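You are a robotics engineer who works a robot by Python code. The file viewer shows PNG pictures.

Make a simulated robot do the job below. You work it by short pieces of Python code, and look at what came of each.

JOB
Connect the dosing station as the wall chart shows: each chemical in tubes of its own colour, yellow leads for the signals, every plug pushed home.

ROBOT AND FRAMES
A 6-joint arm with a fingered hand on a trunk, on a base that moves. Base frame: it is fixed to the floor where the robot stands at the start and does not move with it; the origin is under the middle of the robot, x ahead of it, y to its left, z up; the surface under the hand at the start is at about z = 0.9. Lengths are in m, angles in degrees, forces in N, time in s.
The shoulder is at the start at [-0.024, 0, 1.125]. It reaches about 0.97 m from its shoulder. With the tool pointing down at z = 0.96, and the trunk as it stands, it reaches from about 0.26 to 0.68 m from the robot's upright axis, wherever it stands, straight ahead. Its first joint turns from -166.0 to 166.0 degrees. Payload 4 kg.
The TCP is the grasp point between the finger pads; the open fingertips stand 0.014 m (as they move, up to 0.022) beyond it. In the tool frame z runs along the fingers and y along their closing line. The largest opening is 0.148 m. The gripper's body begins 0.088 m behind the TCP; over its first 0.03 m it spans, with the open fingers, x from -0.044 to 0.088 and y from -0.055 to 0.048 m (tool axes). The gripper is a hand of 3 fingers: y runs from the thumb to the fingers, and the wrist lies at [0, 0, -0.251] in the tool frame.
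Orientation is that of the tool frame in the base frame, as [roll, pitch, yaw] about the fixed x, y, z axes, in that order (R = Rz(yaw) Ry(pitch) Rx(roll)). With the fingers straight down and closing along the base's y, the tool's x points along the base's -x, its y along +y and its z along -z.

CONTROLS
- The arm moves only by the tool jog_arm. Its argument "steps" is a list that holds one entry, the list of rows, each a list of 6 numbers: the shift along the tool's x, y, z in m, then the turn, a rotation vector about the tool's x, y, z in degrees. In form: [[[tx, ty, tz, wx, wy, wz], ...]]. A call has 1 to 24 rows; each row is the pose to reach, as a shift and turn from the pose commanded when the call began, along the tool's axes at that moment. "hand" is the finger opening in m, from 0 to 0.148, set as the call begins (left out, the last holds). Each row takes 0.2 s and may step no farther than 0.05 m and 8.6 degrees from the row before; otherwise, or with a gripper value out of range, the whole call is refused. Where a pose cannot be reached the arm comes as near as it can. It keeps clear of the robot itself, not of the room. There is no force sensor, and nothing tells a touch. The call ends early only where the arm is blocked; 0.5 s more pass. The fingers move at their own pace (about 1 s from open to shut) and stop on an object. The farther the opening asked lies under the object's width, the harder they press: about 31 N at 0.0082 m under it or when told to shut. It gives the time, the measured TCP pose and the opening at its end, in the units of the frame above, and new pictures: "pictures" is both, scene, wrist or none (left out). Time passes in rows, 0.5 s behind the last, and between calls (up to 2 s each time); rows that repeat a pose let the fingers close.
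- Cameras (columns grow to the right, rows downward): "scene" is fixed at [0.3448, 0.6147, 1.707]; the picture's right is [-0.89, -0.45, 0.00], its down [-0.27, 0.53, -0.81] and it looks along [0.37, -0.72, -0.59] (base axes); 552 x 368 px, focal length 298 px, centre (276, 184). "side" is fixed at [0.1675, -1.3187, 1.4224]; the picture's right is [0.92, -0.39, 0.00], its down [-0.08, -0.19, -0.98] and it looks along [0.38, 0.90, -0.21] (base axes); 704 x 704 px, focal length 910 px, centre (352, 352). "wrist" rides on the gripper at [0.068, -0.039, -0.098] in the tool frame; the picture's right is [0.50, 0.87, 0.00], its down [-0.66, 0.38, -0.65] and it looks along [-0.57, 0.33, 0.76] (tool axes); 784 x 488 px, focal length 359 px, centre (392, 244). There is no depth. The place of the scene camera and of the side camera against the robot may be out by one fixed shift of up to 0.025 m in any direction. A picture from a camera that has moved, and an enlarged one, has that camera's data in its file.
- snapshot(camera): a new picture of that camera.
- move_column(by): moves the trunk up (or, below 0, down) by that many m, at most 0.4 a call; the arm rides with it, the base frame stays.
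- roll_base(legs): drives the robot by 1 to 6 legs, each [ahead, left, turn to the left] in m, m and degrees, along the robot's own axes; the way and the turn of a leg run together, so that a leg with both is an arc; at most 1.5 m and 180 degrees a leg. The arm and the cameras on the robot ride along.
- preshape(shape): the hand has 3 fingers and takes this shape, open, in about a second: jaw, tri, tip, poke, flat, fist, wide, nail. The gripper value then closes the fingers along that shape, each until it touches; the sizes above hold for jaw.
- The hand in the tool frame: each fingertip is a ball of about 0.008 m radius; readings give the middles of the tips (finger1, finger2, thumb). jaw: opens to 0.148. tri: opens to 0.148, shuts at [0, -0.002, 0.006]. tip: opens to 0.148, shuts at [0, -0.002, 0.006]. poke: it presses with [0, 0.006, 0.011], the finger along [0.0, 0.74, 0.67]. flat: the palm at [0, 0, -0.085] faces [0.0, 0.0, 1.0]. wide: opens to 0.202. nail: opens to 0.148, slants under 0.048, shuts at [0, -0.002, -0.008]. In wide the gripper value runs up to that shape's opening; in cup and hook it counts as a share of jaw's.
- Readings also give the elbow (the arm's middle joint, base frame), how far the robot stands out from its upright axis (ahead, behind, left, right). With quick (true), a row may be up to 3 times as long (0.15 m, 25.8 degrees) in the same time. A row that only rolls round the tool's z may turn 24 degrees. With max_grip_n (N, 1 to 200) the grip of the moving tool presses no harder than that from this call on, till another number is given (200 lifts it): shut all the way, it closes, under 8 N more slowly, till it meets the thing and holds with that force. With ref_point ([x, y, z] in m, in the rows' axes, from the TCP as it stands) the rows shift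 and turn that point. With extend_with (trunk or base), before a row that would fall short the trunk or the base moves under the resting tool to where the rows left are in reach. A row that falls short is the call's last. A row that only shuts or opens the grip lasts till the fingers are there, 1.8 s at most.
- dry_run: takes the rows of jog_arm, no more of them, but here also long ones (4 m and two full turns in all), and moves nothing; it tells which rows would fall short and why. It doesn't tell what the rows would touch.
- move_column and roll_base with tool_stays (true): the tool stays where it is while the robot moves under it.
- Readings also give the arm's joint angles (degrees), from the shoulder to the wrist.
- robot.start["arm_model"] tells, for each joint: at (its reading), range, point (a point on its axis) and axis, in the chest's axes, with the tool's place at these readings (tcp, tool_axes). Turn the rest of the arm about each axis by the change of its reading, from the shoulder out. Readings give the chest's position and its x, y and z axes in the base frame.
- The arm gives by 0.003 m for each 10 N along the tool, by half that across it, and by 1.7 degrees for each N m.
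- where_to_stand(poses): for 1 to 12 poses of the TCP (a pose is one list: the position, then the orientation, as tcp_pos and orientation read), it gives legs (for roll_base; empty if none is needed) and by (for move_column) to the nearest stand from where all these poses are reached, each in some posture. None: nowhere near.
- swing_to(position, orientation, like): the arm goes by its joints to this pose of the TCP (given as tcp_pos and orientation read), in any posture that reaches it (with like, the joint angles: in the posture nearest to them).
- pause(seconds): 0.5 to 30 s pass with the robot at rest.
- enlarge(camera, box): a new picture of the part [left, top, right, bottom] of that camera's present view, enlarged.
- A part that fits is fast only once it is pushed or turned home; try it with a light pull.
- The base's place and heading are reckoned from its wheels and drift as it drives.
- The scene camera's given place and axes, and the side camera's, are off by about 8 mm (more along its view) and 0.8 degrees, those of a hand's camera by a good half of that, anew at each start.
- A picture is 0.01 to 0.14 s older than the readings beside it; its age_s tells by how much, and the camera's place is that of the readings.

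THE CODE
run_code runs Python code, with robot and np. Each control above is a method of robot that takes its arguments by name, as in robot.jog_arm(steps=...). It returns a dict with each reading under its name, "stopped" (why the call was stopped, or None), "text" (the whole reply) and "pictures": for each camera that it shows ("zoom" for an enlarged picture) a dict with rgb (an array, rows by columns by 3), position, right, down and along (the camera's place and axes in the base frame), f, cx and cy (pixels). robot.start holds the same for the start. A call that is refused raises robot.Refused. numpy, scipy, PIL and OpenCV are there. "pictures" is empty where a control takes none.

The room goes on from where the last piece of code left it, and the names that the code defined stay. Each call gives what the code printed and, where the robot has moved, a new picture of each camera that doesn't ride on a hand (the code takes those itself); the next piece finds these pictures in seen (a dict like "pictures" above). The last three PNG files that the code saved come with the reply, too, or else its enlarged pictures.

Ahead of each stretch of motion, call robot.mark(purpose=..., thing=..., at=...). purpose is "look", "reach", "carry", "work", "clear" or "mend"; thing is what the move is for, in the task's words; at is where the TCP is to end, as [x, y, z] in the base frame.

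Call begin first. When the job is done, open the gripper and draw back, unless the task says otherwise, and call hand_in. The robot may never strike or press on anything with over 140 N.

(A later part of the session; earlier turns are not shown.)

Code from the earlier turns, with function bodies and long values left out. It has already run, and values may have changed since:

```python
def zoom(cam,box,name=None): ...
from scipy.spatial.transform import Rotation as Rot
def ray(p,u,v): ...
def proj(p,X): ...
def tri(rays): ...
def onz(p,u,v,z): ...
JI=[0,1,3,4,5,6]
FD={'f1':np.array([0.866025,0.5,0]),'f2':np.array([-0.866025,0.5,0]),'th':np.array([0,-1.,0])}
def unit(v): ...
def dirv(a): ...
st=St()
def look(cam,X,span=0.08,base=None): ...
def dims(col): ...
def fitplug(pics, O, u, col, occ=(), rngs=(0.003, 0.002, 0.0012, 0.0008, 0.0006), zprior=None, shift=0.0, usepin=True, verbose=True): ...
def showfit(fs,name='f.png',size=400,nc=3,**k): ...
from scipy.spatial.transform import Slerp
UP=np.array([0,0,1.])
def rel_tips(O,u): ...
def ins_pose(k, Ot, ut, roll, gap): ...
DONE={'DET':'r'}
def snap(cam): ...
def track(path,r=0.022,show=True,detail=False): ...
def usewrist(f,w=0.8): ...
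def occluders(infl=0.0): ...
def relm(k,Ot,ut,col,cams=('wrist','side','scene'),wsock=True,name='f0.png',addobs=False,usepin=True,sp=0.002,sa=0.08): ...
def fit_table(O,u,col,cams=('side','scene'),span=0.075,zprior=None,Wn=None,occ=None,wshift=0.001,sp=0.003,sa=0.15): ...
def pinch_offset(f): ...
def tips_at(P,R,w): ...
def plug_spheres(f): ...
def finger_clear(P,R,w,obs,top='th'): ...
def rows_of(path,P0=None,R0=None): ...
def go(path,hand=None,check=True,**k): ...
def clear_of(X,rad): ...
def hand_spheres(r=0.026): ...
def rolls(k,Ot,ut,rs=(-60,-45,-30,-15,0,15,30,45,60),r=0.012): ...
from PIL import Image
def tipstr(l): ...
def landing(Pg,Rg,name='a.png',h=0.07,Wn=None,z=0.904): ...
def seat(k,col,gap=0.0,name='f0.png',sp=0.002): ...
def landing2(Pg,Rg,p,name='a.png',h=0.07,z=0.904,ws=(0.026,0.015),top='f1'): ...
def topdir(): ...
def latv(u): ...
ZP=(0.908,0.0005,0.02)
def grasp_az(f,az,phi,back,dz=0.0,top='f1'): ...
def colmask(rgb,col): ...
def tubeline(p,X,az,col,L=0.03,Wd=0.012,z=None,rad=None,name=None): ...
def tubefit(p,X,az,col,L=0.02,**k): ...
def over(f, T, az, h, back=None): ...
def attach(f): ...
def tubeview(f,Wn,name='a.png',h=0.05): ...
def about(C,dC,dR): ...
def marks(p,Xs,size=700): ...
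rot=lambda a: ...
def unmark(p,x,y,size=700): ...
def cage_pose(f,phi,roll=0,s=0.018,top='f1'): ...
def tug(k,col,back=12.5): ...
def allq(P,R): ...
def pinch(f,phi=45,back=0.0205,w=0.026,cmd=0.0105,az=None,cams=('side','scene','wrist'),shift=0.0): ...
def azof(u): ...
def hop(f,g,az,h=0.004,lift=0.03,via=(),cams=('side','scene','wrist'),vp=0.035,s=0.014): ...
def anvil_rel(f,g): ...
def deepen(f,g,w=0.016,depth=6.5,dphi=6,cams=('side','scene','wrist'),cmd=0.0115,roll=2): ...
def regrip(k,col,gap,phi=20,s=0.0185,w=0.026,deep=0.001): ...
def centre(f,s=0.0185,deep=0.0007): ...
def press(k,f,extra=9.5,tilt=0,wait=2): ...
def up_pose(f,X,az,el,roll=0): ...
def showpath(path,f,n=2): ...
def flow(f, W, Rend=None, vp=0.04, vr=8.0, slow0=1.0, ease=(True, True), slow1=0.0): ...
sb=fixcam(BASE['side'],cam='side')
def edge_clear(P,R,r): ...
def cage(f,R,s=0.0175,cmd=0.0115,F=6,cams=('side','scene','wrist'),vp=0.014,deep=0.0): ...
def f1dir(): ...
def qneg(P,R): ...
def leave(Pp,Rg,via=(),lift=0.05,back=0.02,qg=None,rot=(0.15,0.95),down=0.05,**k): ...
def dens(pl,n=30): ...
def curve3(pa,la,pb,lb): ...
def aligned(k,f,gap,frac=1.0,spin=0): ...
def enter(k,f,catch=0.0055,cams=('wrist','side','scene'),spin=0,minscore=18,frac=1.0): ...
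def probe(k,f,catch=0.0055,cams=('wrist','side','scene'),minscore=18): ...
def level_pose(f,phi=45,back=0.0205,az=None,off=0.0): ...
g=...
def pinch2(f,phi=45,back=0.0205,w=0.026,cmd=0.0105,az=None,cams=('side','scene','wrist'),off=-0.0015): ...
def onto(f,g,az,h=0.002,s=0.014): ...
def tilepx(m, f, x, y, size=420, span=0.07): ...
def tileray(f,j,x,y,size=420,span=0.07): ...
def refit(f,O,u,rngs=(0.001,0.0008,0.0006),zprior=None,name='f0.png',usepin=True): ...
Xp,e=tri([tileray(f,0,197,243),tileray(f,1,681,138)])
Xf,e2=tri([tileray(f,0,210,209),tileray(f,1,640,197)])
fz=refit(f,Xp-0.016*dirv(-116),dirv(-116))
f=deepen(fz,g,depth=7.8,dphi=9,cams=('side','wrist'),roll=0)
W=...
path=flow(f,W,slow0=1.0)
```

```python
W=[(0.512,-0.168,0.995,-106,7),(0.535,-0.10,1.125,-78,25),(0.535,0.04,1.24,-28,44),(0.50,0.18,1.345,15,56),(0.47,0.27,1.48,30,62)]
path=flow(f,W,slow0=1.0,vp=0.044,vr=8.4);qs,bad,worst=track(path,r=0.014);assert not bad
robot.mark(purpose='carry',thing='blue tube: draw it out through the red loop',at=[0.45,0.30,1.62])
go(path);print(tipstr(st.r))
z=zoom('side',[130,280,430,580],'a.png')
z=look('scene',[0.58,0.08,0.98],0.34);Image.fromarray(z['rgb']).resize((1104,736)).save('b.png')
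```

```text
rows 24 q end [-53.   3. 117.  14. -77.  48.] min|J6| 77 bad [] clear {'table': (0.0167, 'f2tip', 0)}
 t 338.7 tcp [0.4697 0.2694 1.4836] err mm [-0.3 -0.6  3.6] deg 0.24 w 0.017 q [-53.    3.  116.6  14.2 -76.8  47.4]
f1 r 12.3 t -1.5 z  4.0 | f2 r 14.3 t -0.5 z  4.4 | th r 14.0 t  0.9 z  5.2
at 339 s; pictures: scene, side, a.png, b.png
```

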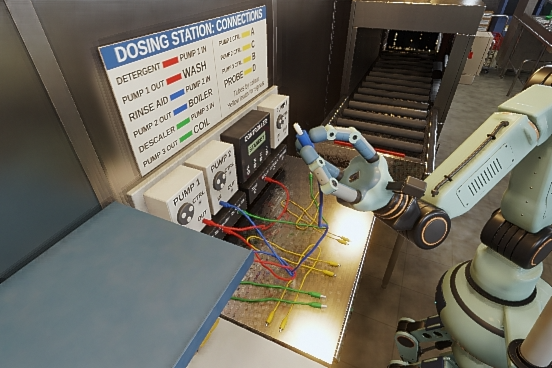

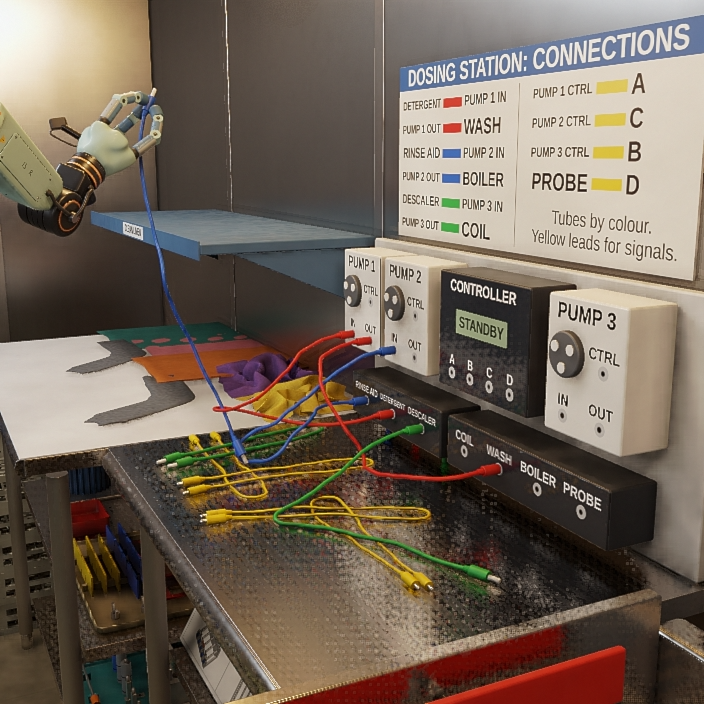

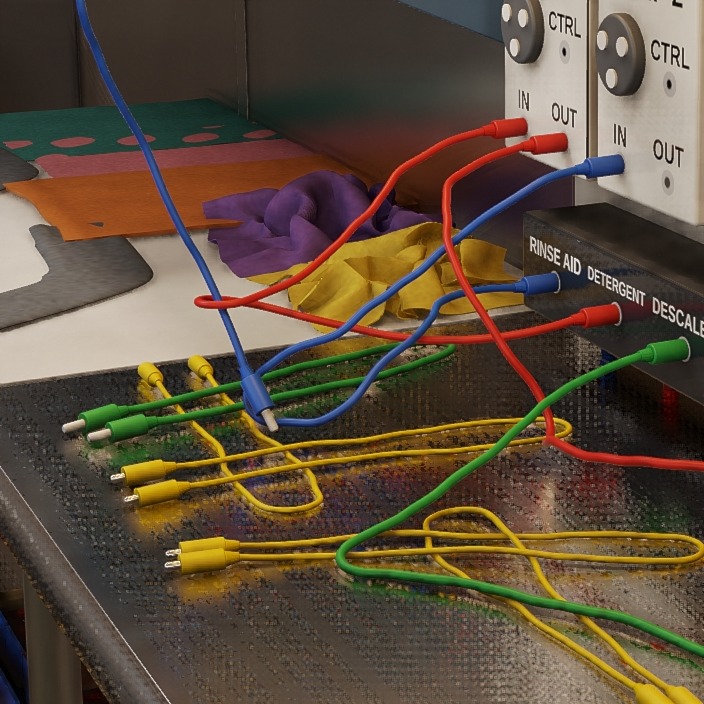

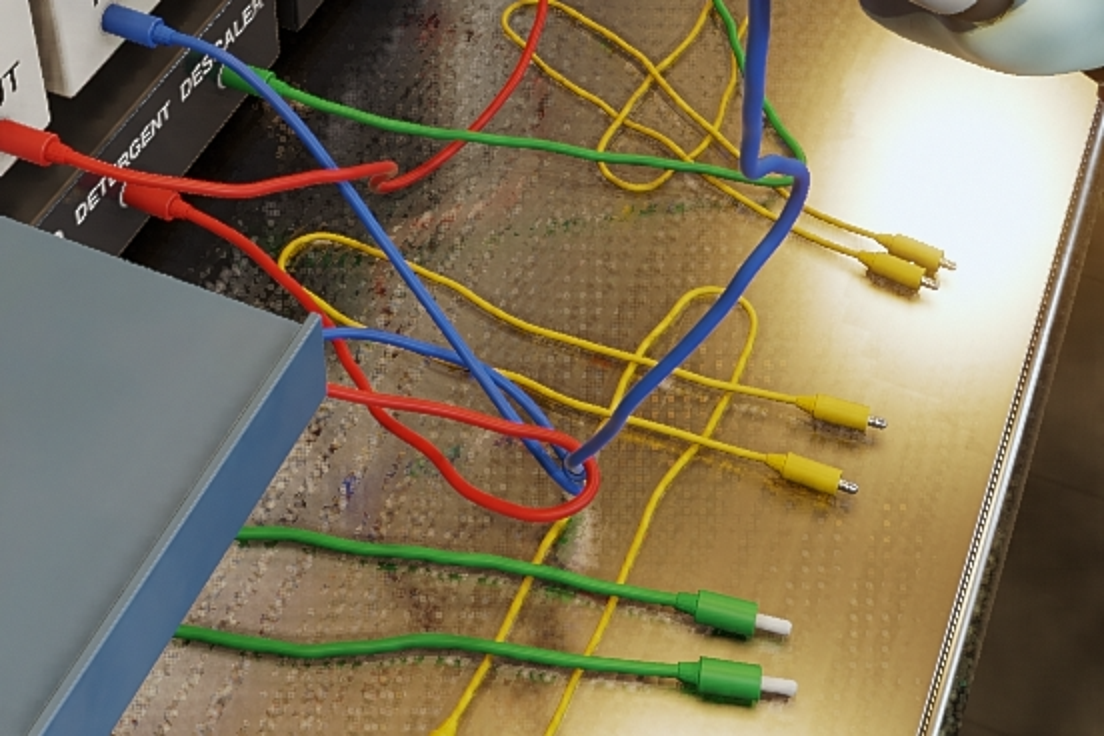

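```python
W=[(0.515,0.21,1.59,25,64),(0.55,0.135,1.70,18,66)]
path=flow(f,W,slow0=0.5,vp=0.032);qs,bad,worst=track(path,r=0.014);assert not bad
go(path);print(tipstr(st.r))
z=zoom('side',[130,280,430,580],'a.png')
```

```text
rows 11 q end [-37.  -6.  90.  14. -47.  44.] min|J6| 47 bad [] clear {}
 t 343.8 tcp [0.5498 0.1328 1.6974] err mm [-0.2 -2.2 -2.6] deg 0.31 w 0.0167 q [-36.6  -5.7  91.1  13.8 -47.2  44.4]
f1 r 12.1 t  0.1 z  4.7 | f2 r 14.6 t -0.8 z  3.9 | th r 15.5 t -0.4 z  5.1
at 344 s; pictures: scene, side, a.png
```

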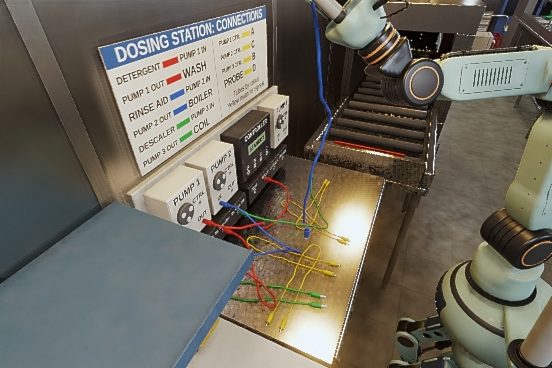

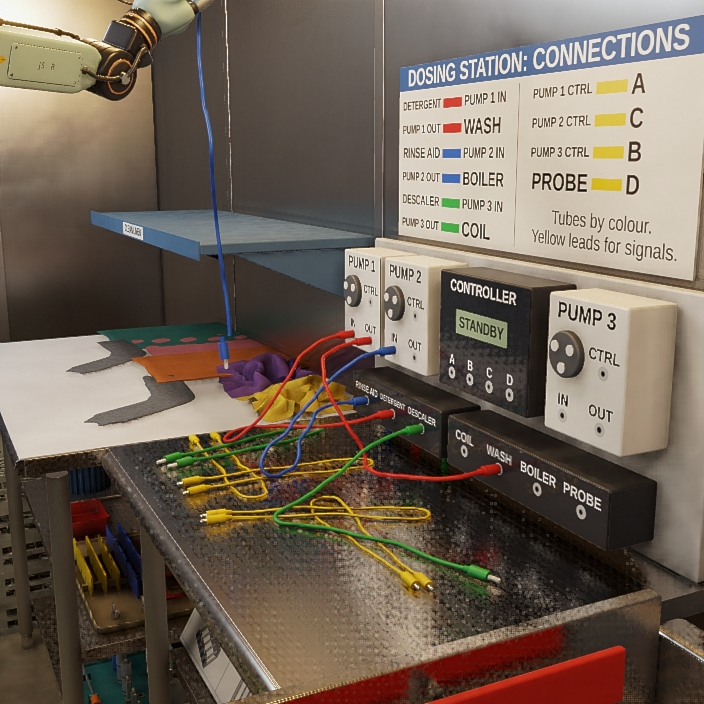

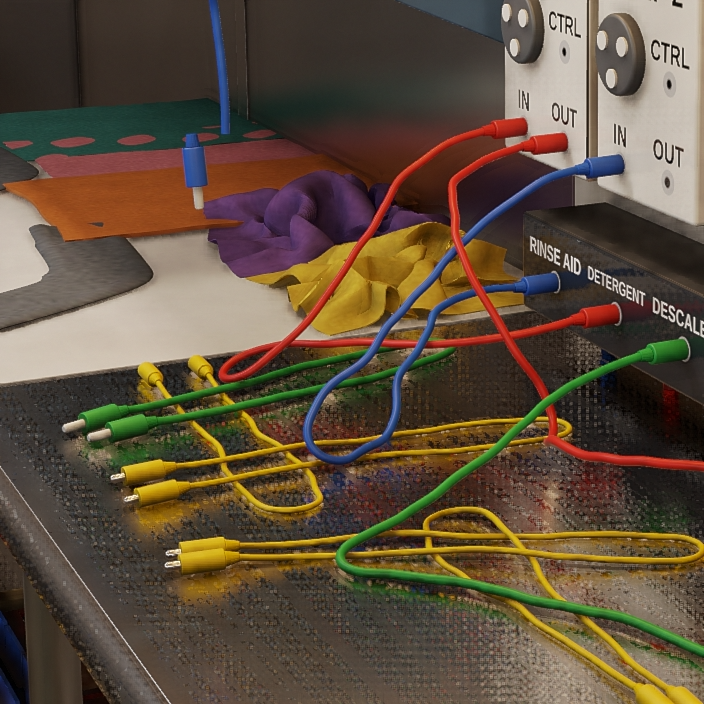

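```python
z=zoom('side',[150,270,300,420],'a.png')
z=look('scene',[0.55,0.13,1.10],0.25);Image.fromarray(z['rgb']).resize((1104,736)).save('b.png')
```

```text
at 346 s; pictures: a.png, b.png
```

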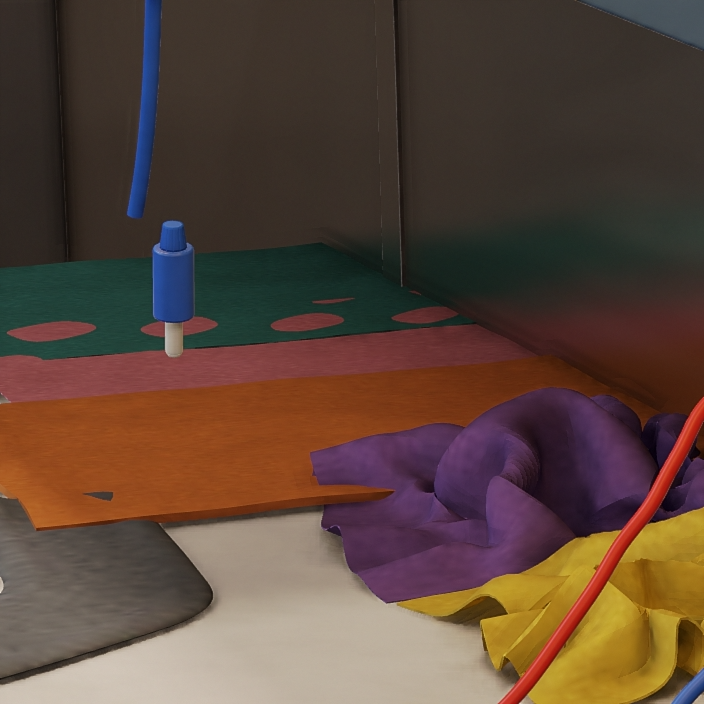

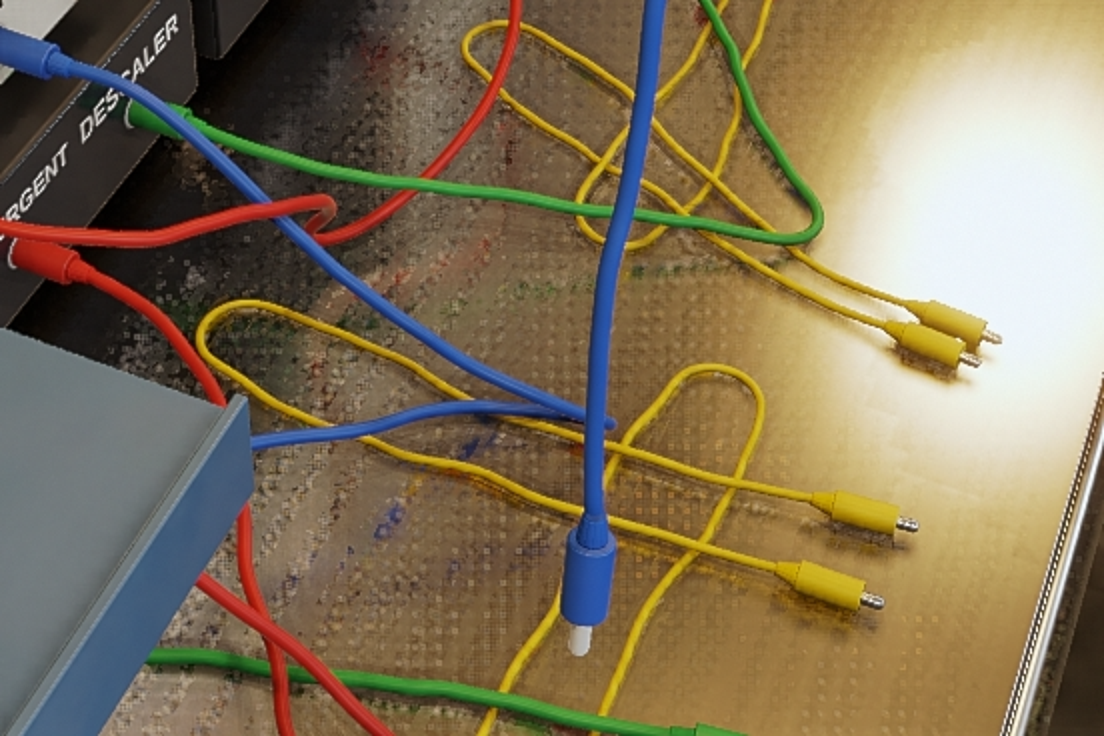

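```python
k='P2O';st.target=k
rolls(k,f['Ot'],f['ut'],rs=(-30,-15,0,15))
def glide(f,P1,az1,el1,n=20,ramp=7):
    u0=st.R@f['ut'];R1=up_pose(f,P1,az1,el1)[1]
    w=np.minimum(1,np.minimum((np.arange(n)+0.5)/ramp,(np.arange(n)[::-1]+0.5)/ramp));s=np.cumsum(w)/w.sum()
    sl=Slerp([0,1],Rot.from_matrix([st.R,R1]));st.planq=None
    return [(st.P+a*(np.array(P1)-st.P),sl(min(a,1)).as_matrix()) for a in s]
path=glide(f,[0.52,-0.385,1.565],-25,62,n=19);qs,bad,worst=track(path,r=0.014);print(max(np.linalg.norm(a[0]-b[0]) for a,b in zip(path,path[1:])));print([np.round(q[JI]).tolist() for q in qs[::3]])
```

```text
now [-36.6  -5.7  91.1  13.8 -47.2  44.4]
-30 [ -6  33  94 -20 -26 117] {'panel': (0.0031, 'f1tip')}
-15 [ -8  32  93  -2 -21  86] {'panel': (0.0031, 'f1tip'), 'tubeP2I': (0.0192, 'thpip')}
0 [-11  32  93  23 -21  50] {'panel': (0.0031, 'f1tip'), 'tubeP2I': (0.0111, 'thpip')}
15 [-14  33  92  42 -25  20] {'panel': (0.0031, 'f1tip'), 'tubeP2I': (0.0095, 'thpip')}
 rows 19 q end [ 34. -11. 116.  -5. -61.  81.] min|J6| 47 bad [] clear {}
0.04460728767551623
[[-36.0, -6.0, 91.0, 14.0, -47.0, 45.0], [-32.0, -10.0, 97.0, 14.0, -49.0, 46.0], [-20.0, -17.0, 107.0, 11.0, -51.0, 52.0], [0.0, -20.0, 115.0, 5.0, -53.0, 64.0], [20.0, -18.0, 118.0, -2.0, -57.0, 76.0], [31.0, -13.0, 117.0, -4.0, -60.0, 80.0], [34.0, -11.0, 116.0, -5.0, -61.0, 81.0]]
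at 346 s; pictures: none, as the robot has not moved
```

```python
assert not bad
robot.mark(purpose='carry',thing='blue tube plug to PUMP 2 OUT',at=list(map(float,ins_pose(k,f['Ot'],f['ut'],-12,0)[0])))
go(path)
P,R=ins_pose(k,f['Ot'],f['ut'],-12,0.029)
W=[(0.545,-0.36,1.49,-22,57),(0.62,-0.255,1.35,-14,44),(0.70,-0.125,1.21,-5,24),(0.755,-0.04,1.115,1,5,-8),tuple(P)+(2.9,0,-12)]
path=flow(f,W,Rend=R,slow0=1.0,vp=0.04);qs,bad,worst=track(path,r=0.014);assert not bad and all(v[0]>0.005 for v in worst.values())
go(path);print(tipstr(st.r))
f=relm(k,f['Ot'],f['ut'],'b',sp=0.003,sa=0.2);print(pinch_offset(f))
```

```text
t 350.6 tcp [ 0.5209 -0.384   1.5617] err mm [ 0.9  1.  -3.3] deg 0.4 w 0.015 q [ 33.7 -10.7 116.4  -4.4 -61.1  81. ]
 rows 20 q end [ -9.  29. 100.   4. -24.  79.] min|J6| 24 bad [] clear {'tubeP2I': (0.0272, 'thpip', 19)}
 t 356.4 tcp [ 0.7855 -0.0128  1.0833] err mm [0.2 2.1 0.5] deg 0.27 w 0.0163 q [ -9.6  29.   99.8   5.2 -23.7  77.5]
f1 r 12.7 t  0.3 z  3.9 | f2 r 14.4 t -1.1 z  5.5 | th r 14.2 t -0.2 z  5.0
 sock P2O off mm [-0.43  0.12]
 fit [ 0.8089 -0.0113  1.0789] [ 0.9983  0.0363 -0.045 ] az 2.1 el -2.6 [('wrist', 30, 0.15), ('side', 33, 0.06), ('scene', 36, 0.17)] shift mm [ 0.02 -0.04 -0.03  0.03  0.05 -0.05]
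 front face rel mm [-28.05   1.92  -1.45] pin tip [-12.06   1.7   -2.17] yaw -0.8 pitch -2.6 phi 20.9 tips [[-15.5, -5.0, 12.9], [-21.2, -10.0, -8.7], [-21.0, 13.7, -0.4]] score 83
(np.float64(-4.8965126423326675), np.float64(-21.125313443464552))
at 357 s; pictures: scene, side, f0.png
```

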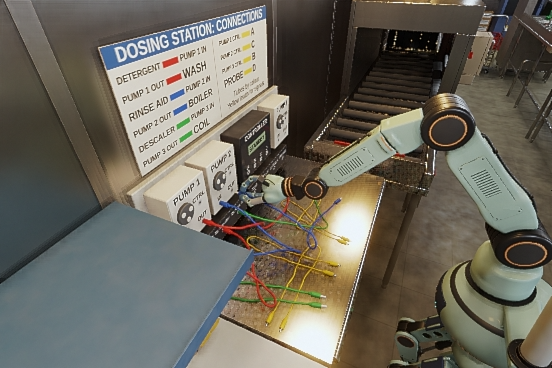

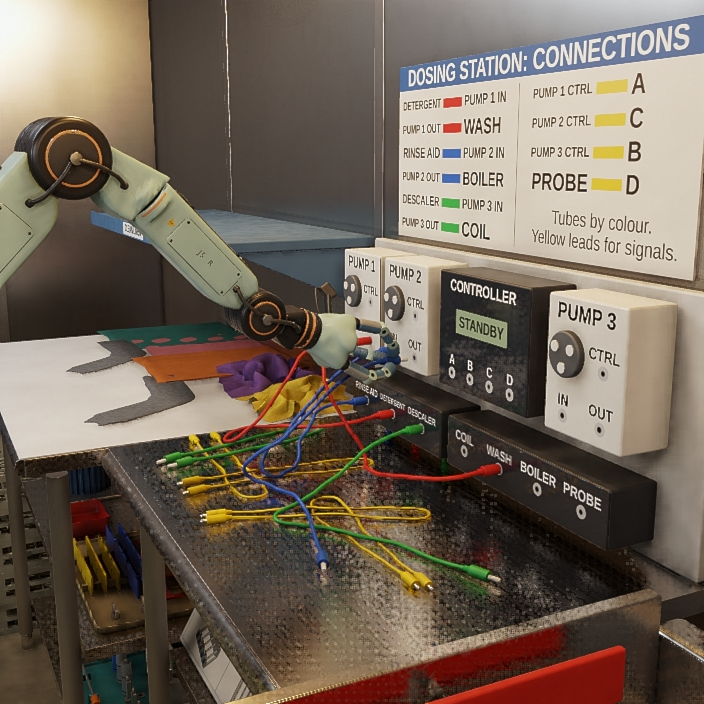

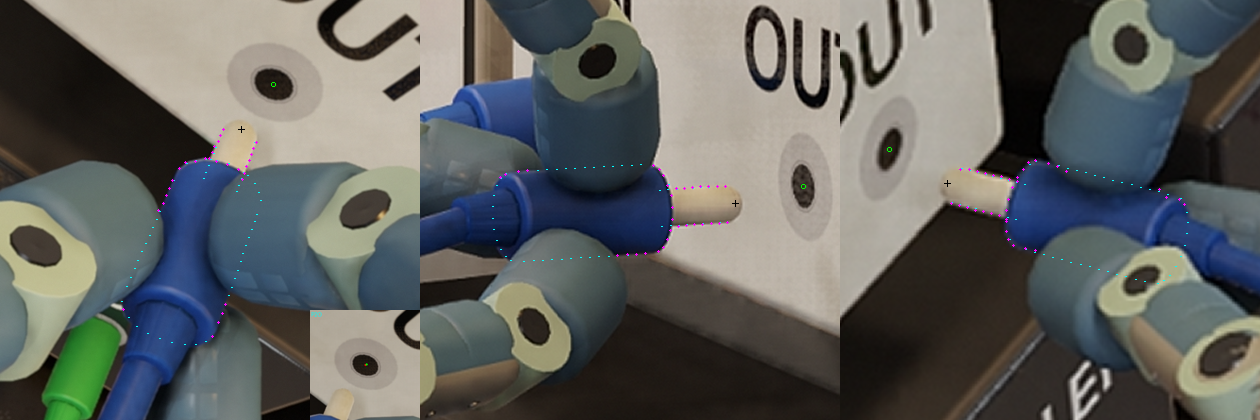

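```python
robot.mark(purpose='work',thing='blue tube plug into PUMP 2 OUT',at=list(map(float,aligned(k,f,0.0)[0])))
f=enter(k,f,0.007)
```

```text
t 357.3 tcp [ 0.7942 -0.0146  1.0831] err mm [-0.1 -0.  -0.6] deg 0.28 w 0.0163 q [ -8.8  30.4  99.    1.4 -26.5  80.4]
 sock P2O off mm [-0.47 -0.19]
 fit [ 0.8177 -0.0129  1.0797] [ 0.9985  0.0543 -0.0079] az 3.1 el -0.5 [('wrist', 30, 0.12), ('side', 33, 0.04), ('scene', 36, 0.19)] shift mm [ 0.08 -0.19 -0.08  0.14  0.34 -0.11]
 front face rel mm [-19.42  -0.12  -0.66] pin tip [-3.42 -0.06 -0.79] yaw 0.2 pitch -0.5 phi 20.7 tips [[-15.5, -4.8, 12.8], [-21.2, -9.8, -8.8], [-20.9, 13.9, -0.4]] score 72
f1 r 12.7 t  0.3 z  3.9 | f2 r 14.4 t -1.1 z  5.5 | th r 14.2 t -0.2 z  5.0 (np.float64(-5.036424363850155), np.float64(-21.04403192449268))
 t 361.3 tcp [ 0.8007 -0.0156  1.0848] err mm [ 0.1 -1.4  0.9] deg 0.07 w 0.0162 q [ -8.6  30.9  97.6   0.9 -25.7  80.7]
 fit [ 0.8243 -0.0129  1.081 ] [ 0.9957  0.0815 -0.0447] az 4.7 el -2.6 [('wrist', 28, 0.07), ('side', 31, 0.07), ('scene', 38, 0.23)] shift mm [ 0.45 -0.29 -0.02  0.04 -0.05 -0.04]
 front face rel mm [-12.78  -0.47   0.64] pin tip [ 3.19  0.03 -0.07] yaw 1.8 pitch -2.6 phi 18.2 tips [[-16.3, -5.4, 12.6], [-21.3, -10.2, -9.2], [-20.7, 13.5, -0.8]] score 68
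f1 r 12.7 t  0.3 z  3.9 | f2 r 14.4 t -1.1 z  5.5 | th r 14.2 t -0.2 z  5.0 (np.float64(-5.2581741719832005), np.float64(-20.977980341587454))
 t 362.3 tcp [ 0.8043 -0.0155  1.0836] err mm [-2.2 -0.7 -0.6] deg 0.11 w 0.0166 q [ -8.5  31.5  96.7   0.7 -25.2  80.9]
 fit [ 0.8267 -0.0128  1.0809] [ 0.9977  0.0651 -0.0214] az 3.7 el -1.2 [('wrist', 17, 0.07), ('side', 17, 0.03), ('scene', 20, 0.13)] shift mm [ 0.8  -0.34 -0.01  0.04 -0.04  0.06]
 front face rel mm [-10.39  -0.47   0.48] pin tip [ 5.61 -0.23  0.14] yaw 0.9 pitch -1.2 phi 19.8 tips [[-14.2, -4.2, 12.5], [-21.8, -9.6, -9.5], [-20.4, 14.1, -1.6]] score 53
f1 r 12.8 t -1.4 z  4.3 | f2 r 13.8 t  0.0 z  4.0 | th r 15.3 t -0.5 z  4.6 (np.float64(-5.984333020829352), np.float64(-21.066581144789584))
at 362 s; pictures: scene, side, f0.png, f1.png, f2.png
```

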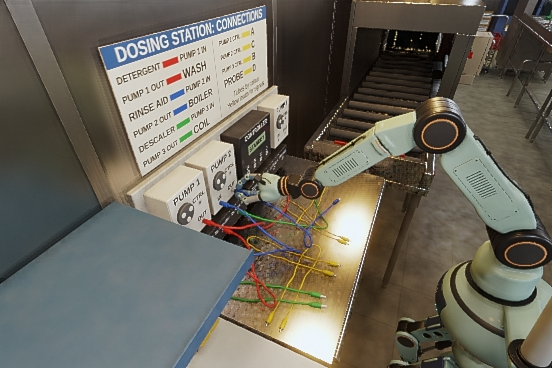

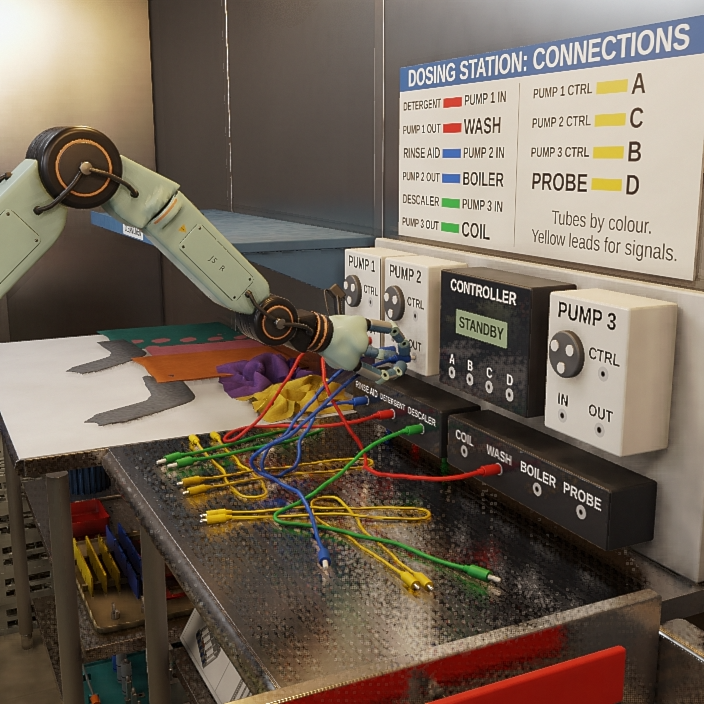

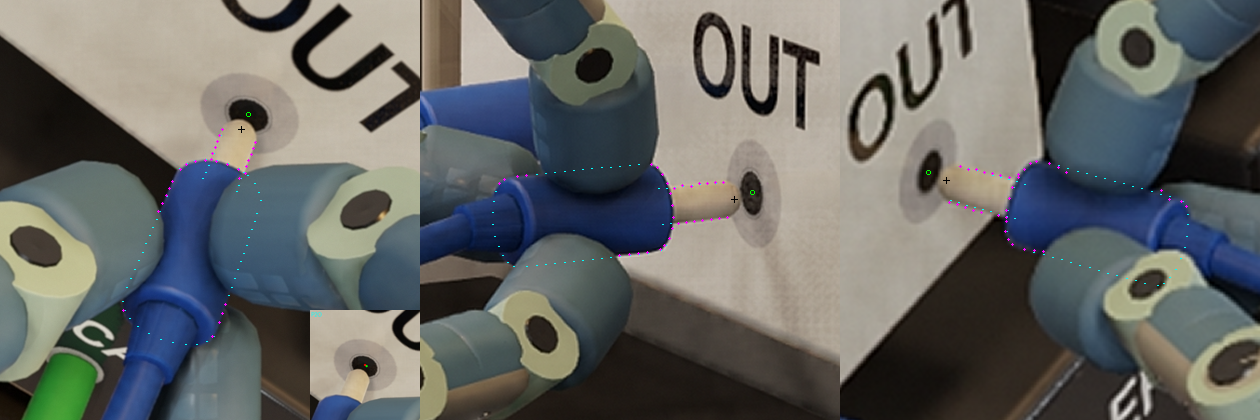

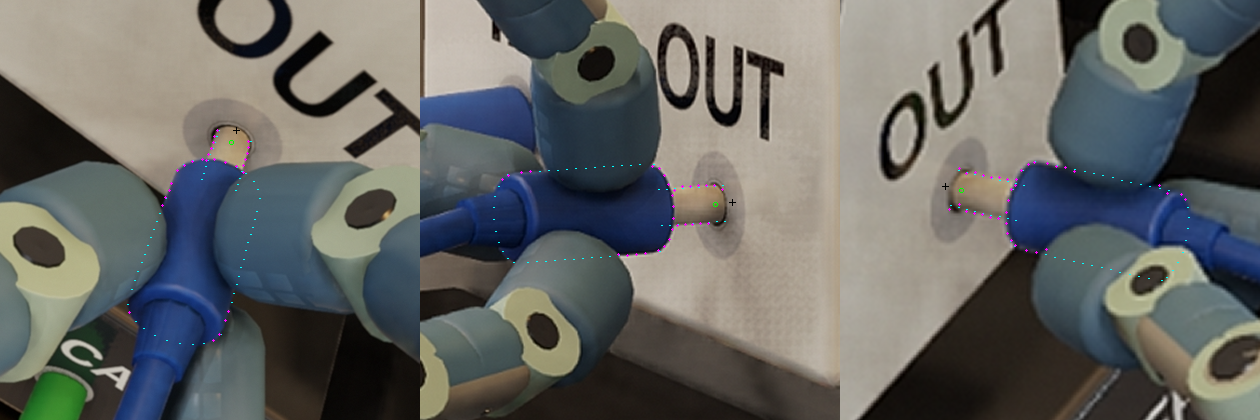

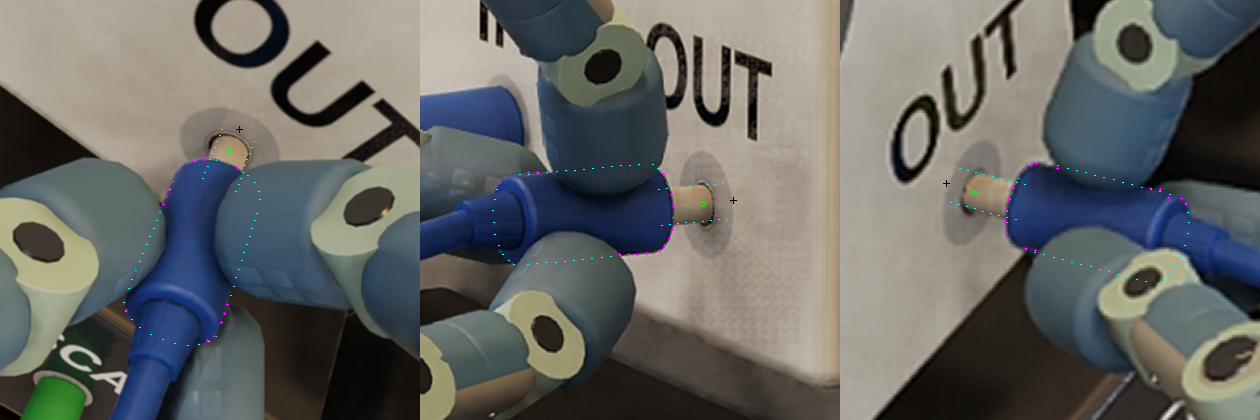

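```python
f=press(k,f,wait=2)
if f['rel'][0]>-1:
    f=tug(k,'b',back=11.5)
X=onz(sb,325,562,0.908);print(X)
b2=fit_table(X,dirv(-105),'b',zprior=(0.908,0.0005,0.04),sp=0.005,sa=0.2)
X=onz(sb,489,576,0.908);print(X)
g2=fit_table(X,dirv(-65),'g',zprior=ZP,sp=0.004,sa=0.2)
showfit([b2,g2],'f1.png',380,4)
```

```text
t 364.4 tcp [ 0.8171 -0.0149  1.0846] err mm [-7.  -0.4  1. ] deg 0.13 w 0.0177 q [ -8.4  33.3  93.1   0.3 -23.3  81.2]
f1 r  9.2 t  0.5 z  2.1 | f2 r 13.4 t -0.1 z  3.0 | th r 12.7 t -0.1 z  3.9
 fit [ 0.8372 -0.0122  1.081 ] [ 0.9985  0.0479 -0.0267] az 2.7 el -1.5 [('wrist', 12, 0.06), ('side', 13, 0.06), ('scene', 17, 0.16)] shift mm [ 0.2  -0.65  0.01  0.02  0.09  0.03]
 front face rel mm [ 0.1  -0.4   0.56] pin tip [16.09 -0.43  0.14] yaw -0.1 pitch -1.5 phi 19.8 tips [[-15.2, -5.3, 10.2], [-20.0, -10.1, -7.9], [-18.4, 11.0, 0.1]] score 45
 t 365.7 tcp [ 0.8145 -0.0159  1.084 ] err mm [ 8.9 -0.4 -0.6] deg 0.18 w 0.0152 q [ -8.5  32.7  94.4   0.6 -24.3  81. ]
f1 r 11.0 t -0.4 z  4.9 | f2 r 14.7 t -0.7 z  4.9 | th r 14.9 t  0.4 z  7.0
 fit [ 0.8371 -0.0122  1.0804] [0.9975 0.0669 0.0243] az 3.8 el 1.4 [('wrist', 16, 0.02), ('side', 16, 0.03), ('scene', 20, 0.12)] shift mm [-0.47 -0.31  0.02  0.    0.09 -0.05]
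 front face rel mm [ 0.03 -0.43  0.05] pin tip [16.02 -0.16  0.44] yaw 1.0 pitch 1.4 phi 22.2 tips [[-14.0, -5.3, 11.8], [-21.5, -11.6, -8.2], [-18.0, 13.1, 0.1]] score 53
[ 0.5532 -0.3283  0.908 ]
 fit [ 0.5564 -0.3239  0.9078] [-0.3154 -0.9489  0.0136] az -108.4 el 0.8 [('side', 43, 0.07), ('scene', 54, 0.06)] shift mm [-0.04  0.01 -0.07 -0.09]
  score 65
[ 0.7214 -0.4433  0.908 ]
 fit [ 0.7201 -0.4452  0.9078] [ 0.4036 -0.9149  0.0067] az -66.2 el 0.4 [('side', 49, 0.09), ('scene', 0, None)] shift mm [-0.   -0.02  0.    0.  ]
  score 47
at 366 s; pictures: scene, side, f0.png, f1.png
```

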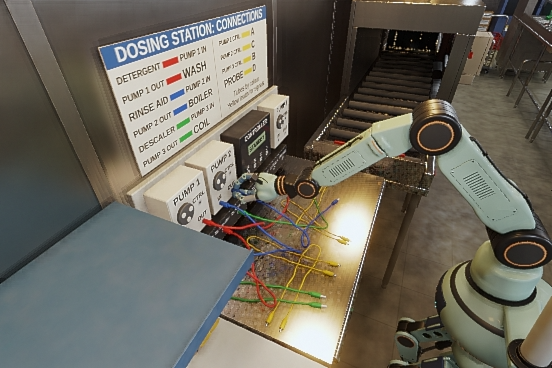

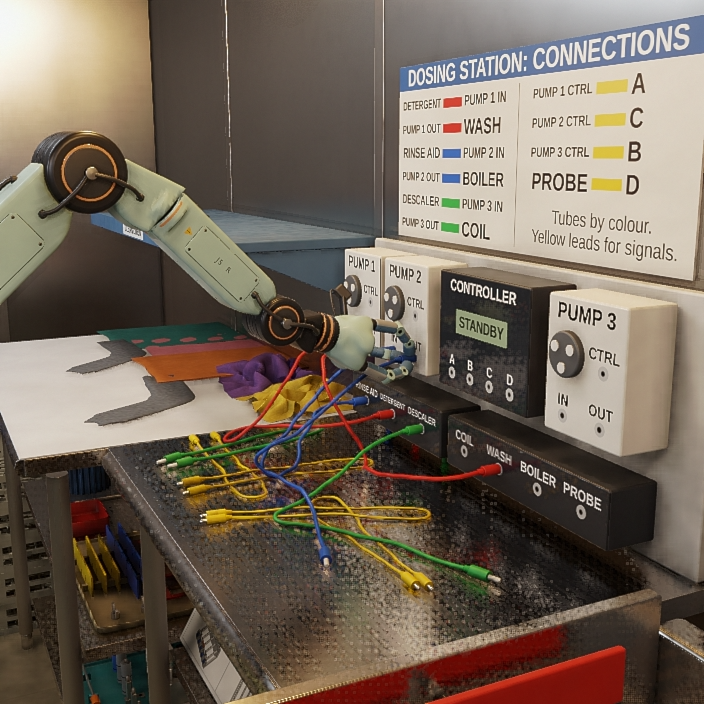

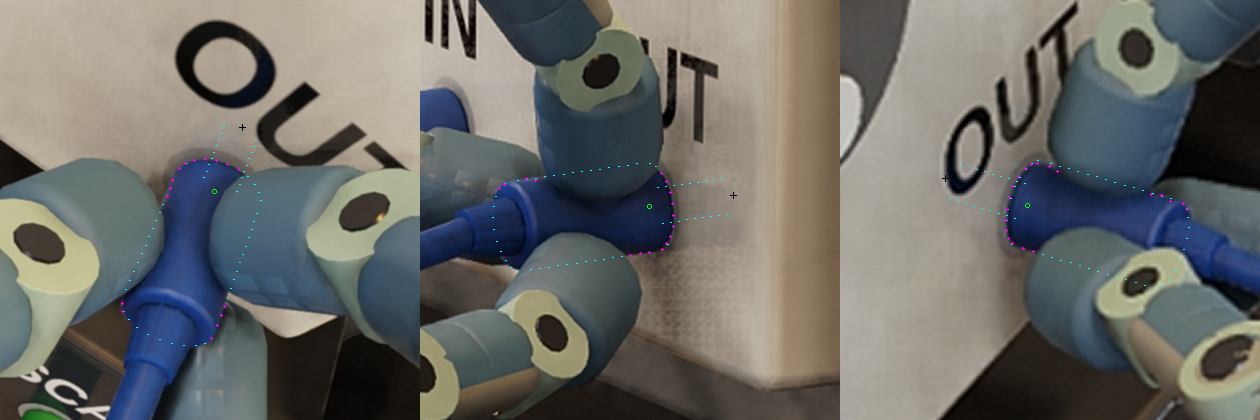

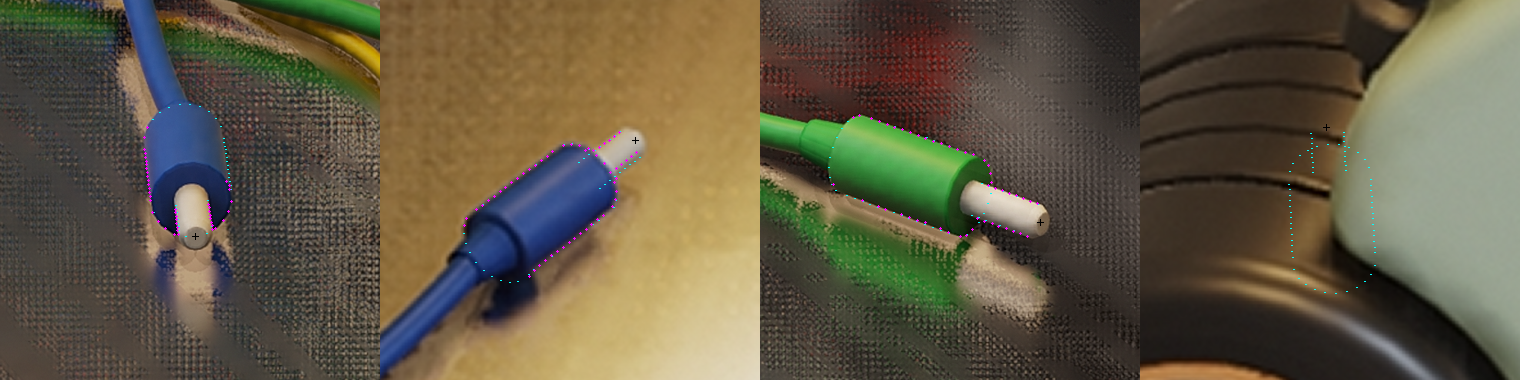

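```python
DONE['P2O']='b'
def reach(f0,via,thing,g0=None,phi=45,back=0.0205,w=0.026,lift=0.05,bk=0.012,qg=None,rot=(0.2,0.95),az=None,zp=None,run=True,h=0.024,**kw):
    az=azof(f0['u']) if az is None else az
    Pg,Rg=level_pose(f0,phi,back,az)
    path,bad,worst=leave(Pg+h*UP,Rg,via=via,lift=lift,back=bk,qg=qg,rot=rot,**kw)
    if bad or not run or any(v[0]<0.0015 for v in worst.values()):
        for i in range(0,len(path),2): print(path[i][0],np.round(st.planq[i][JI]),np.round(path[i][1][:,2],2),np.round(path[i][0]-0.251*path[i][1][:,2],2))
        return None,None
    robot.mark(purpose='reach',thing=thing,at=list(map(float,Pg)))
    go(path,hand=w,max_grip_n=15);st.target=None;Wn=snap('wrist');out=[]
    for x in [f0]+([g0] if g0 else []):
        z0=0.9005+dims(x['col'])['Rb']
        y=fit_table(x['O'],x['u'],x['col'],cams=('side','scene','wrist') if x is f0 else ('side','scene'),zprior=zp if (zp and x is f0) else (z0,0.0005,0.03),Wn=Wn,sp=0.0015,sa=0.06);out.append(y)
    showfit(out,'f0.png',380,3);Pg,Rg=level_pose(out[0],phi,back,az);landing2(Pg,Rg,Wn,ws=(w,0.015))
    return out[0],(out[1] if g0 else None)
f,g=reach(b2,[np.array([0.66,-0.16,1.17]),np.array([0.57,-0.30,1.07])],'blue tube plug for BOILER',g2)
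```

```text
rows 19 q end [  1.  42.  87. 134. -68.  15.] min|J6| 24 bad [] clear {'panel': (0.0017, 'f1tip', 0), 'plugP2I': (0.0266, 'thdip', 0), 'tubeP2I': (0.0234, 'thpip', 0), 'table': (0.0183, 'f2tip', 18)}
 t 370.0 tcp [ 0.562  -0.3057  0.94  ] err mm [-0.2  0.6  0.1] deg 0.17 w 0.0249 q [  0.8  41.7  87.1 133.7 -68.7  15. ]
 fit [ 0.5564 -0.3237  0.9078] [-0.3207 -0.947   0.0205] az -108.7 el 1.2 [('side', 32, 0.11), ('scene', 6, 0.05), ('wrist', 39, 0.11)] shift mm [-0.13 -0.03 -0.07 -0.08 -0.61 -0.95]
  score 57
 fit [ 0.7201 -0.4452  0.9078] [ 0.4043 -0.9146  0.0067] az -66.1 el 0.4 [('side', 49, 0.11), ('scene', 0, None)] shift mm [-0.   -0.01  0.    0.  ]
  score 45
at 370 s; pictures: scene, side, f0.png, a.png
```

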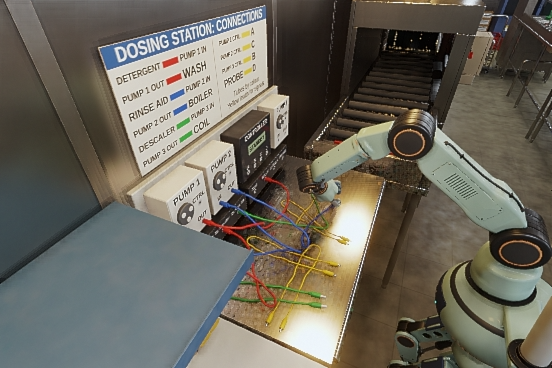

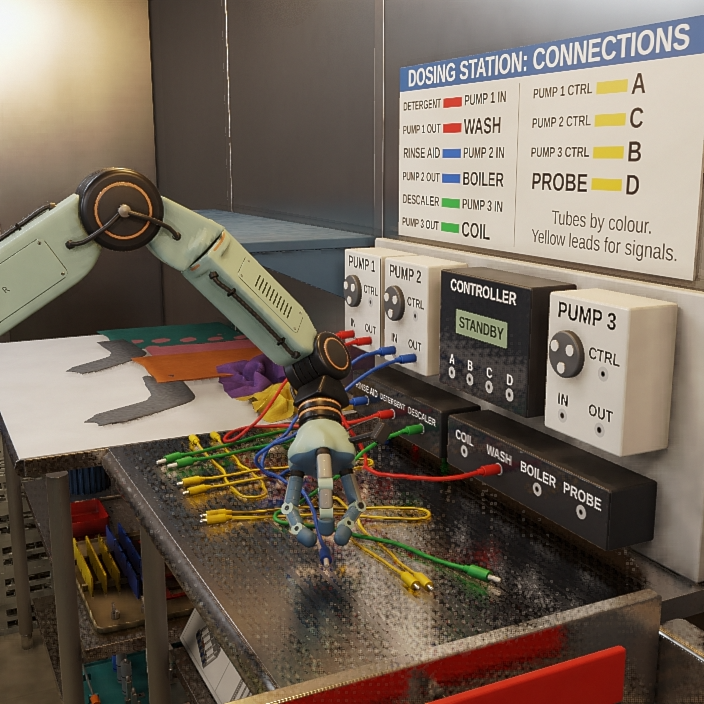

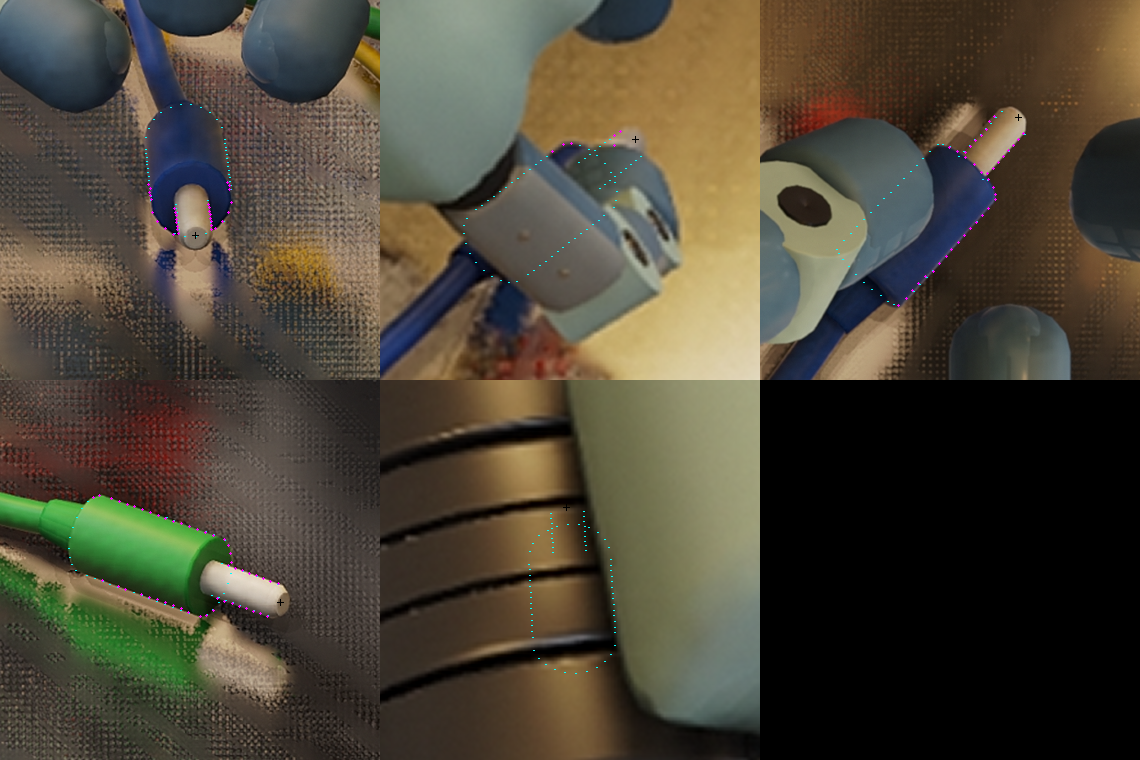

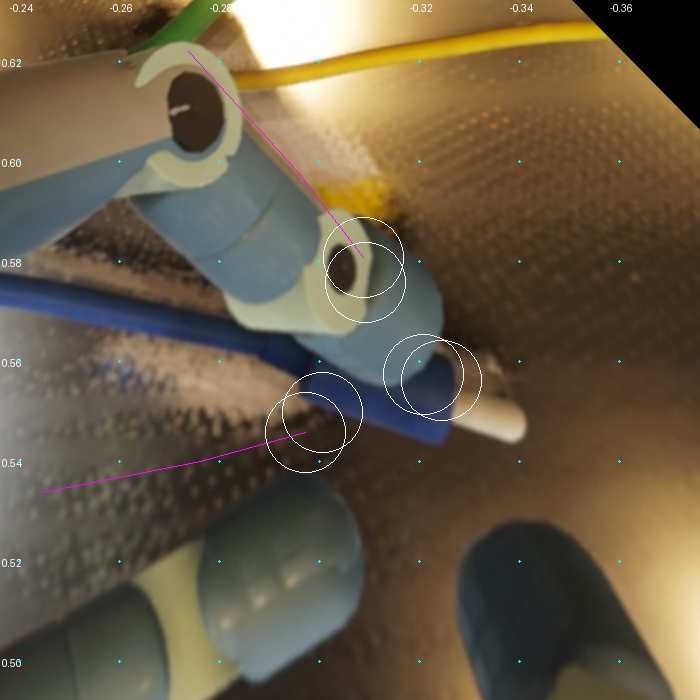

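```python
usewrist(f,0.6)
f=pinch(f,cams=('side','wrist'))
T=np.array(st.r['fingertips']);ok=pinch_offset(f)[0]<2.2 and abs(T[1]@np.cross([0,0,1.],FD['f2']))<0.0025 and st.r['width']>0.0135;print(ok)
if ok:
    robot.mark(purpose='carry',thing='blue tube plug: rest it on the green plug for a deeper grip',at=list(map(float,onto(f,g,azof(g['u']))[0])))
    f=hop(f,g,azof(g['u']),lift=0.045,via=[np.array([0.66,-0.385,0.962])],cams=('side','wrist'))
```

```text
t 371.1 tcp [ 0.5636 -0.3062  0.9203] err mm [ 1.2 -0.1  0.7] deg 0.43 w 0.0254 q [  1.   43.7  86.8 133.4 -67.2  16.7]
  open [[0.5, 1.6, 22.1], [-21.5, -17.4, 1.7], [-21.6, 18.4, 2.1]]
 t 372.2 tcp [ 0.5632 -0.3057  0.9175] err mm [0.1 0.3 0.5] deg 0.17 w 0.0162 q [  0.9  43.9  86.9 133.2 -67.1  17.1]
f1 r  9.5 t  0.1 z  4.1 | f2 r 15.4 t -1.7 z  4.9 | th r 14.0 t  0.5 z  6.3 [0.9213 0.9095 0.9085]
 fit [ 0.5577 -0.3234  0.9076] [-0.2829 -0.9591  0.0031] az -106.4 el 0.2 [('side', 37, 0.08), ('wrist', 16, 0.07)] shift mm [-0.13 -0.09 -0.2  -0.35]
  score 50
[[-8.8, -0.2, 13.8], [-20.0, -13.8, 2.0], [-18.2, 12.7, 1.0]] (np.float64(1.495901236359854), np.float64(-19.095710700930137))
True
 rows 9 q end [ 13.  48.  74. 118. -39. -18.] min|J6| 39 bad [] clear {'table': (0.0122, 'f2tip', 0)}
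 t 374.5 tcp [ 0.7152 -0.4341  0.9344] err mm [ 0.2 -1.3 -2.5] deg 0.48 w 0.0167 q [ 13.2  48.4  73.8 119.1 -39.3 -18.6]
f1 r  9.5 t  0.1 z  4.1 | f2 r 15.1 t  0.2 z  5.9 | th r 14.9 t  0.2 z  4.8 [0.9381 0.9247 0.9259]
 fit [ 0.7217 -0.4511  0.9228] [ 0.3627 -0.9318 -0.017 ] az -68.7 el -1.0 [('side', 29, 0.08), ('wrist', 10, 0.16)] shift mm [ 0.   -0.01 -0.    0.  ]
 in hand [0.0041 0.0026 0.021 ] [0.6055 0.3535 0.713 ] phi 44.5 tips [[-8.8, 0.0, 15.2], [-19.5, -12.9, 1.6], [-20.1, 13.1, 2.8]] score 42
(np.float64(2.1915876768934206), np.float64(-19.811756229342407)) anvil rel [-13.7  -0.1   0.3  -2.6]
at 374 s; pictures: scene, side, f0.png, f1.png
```

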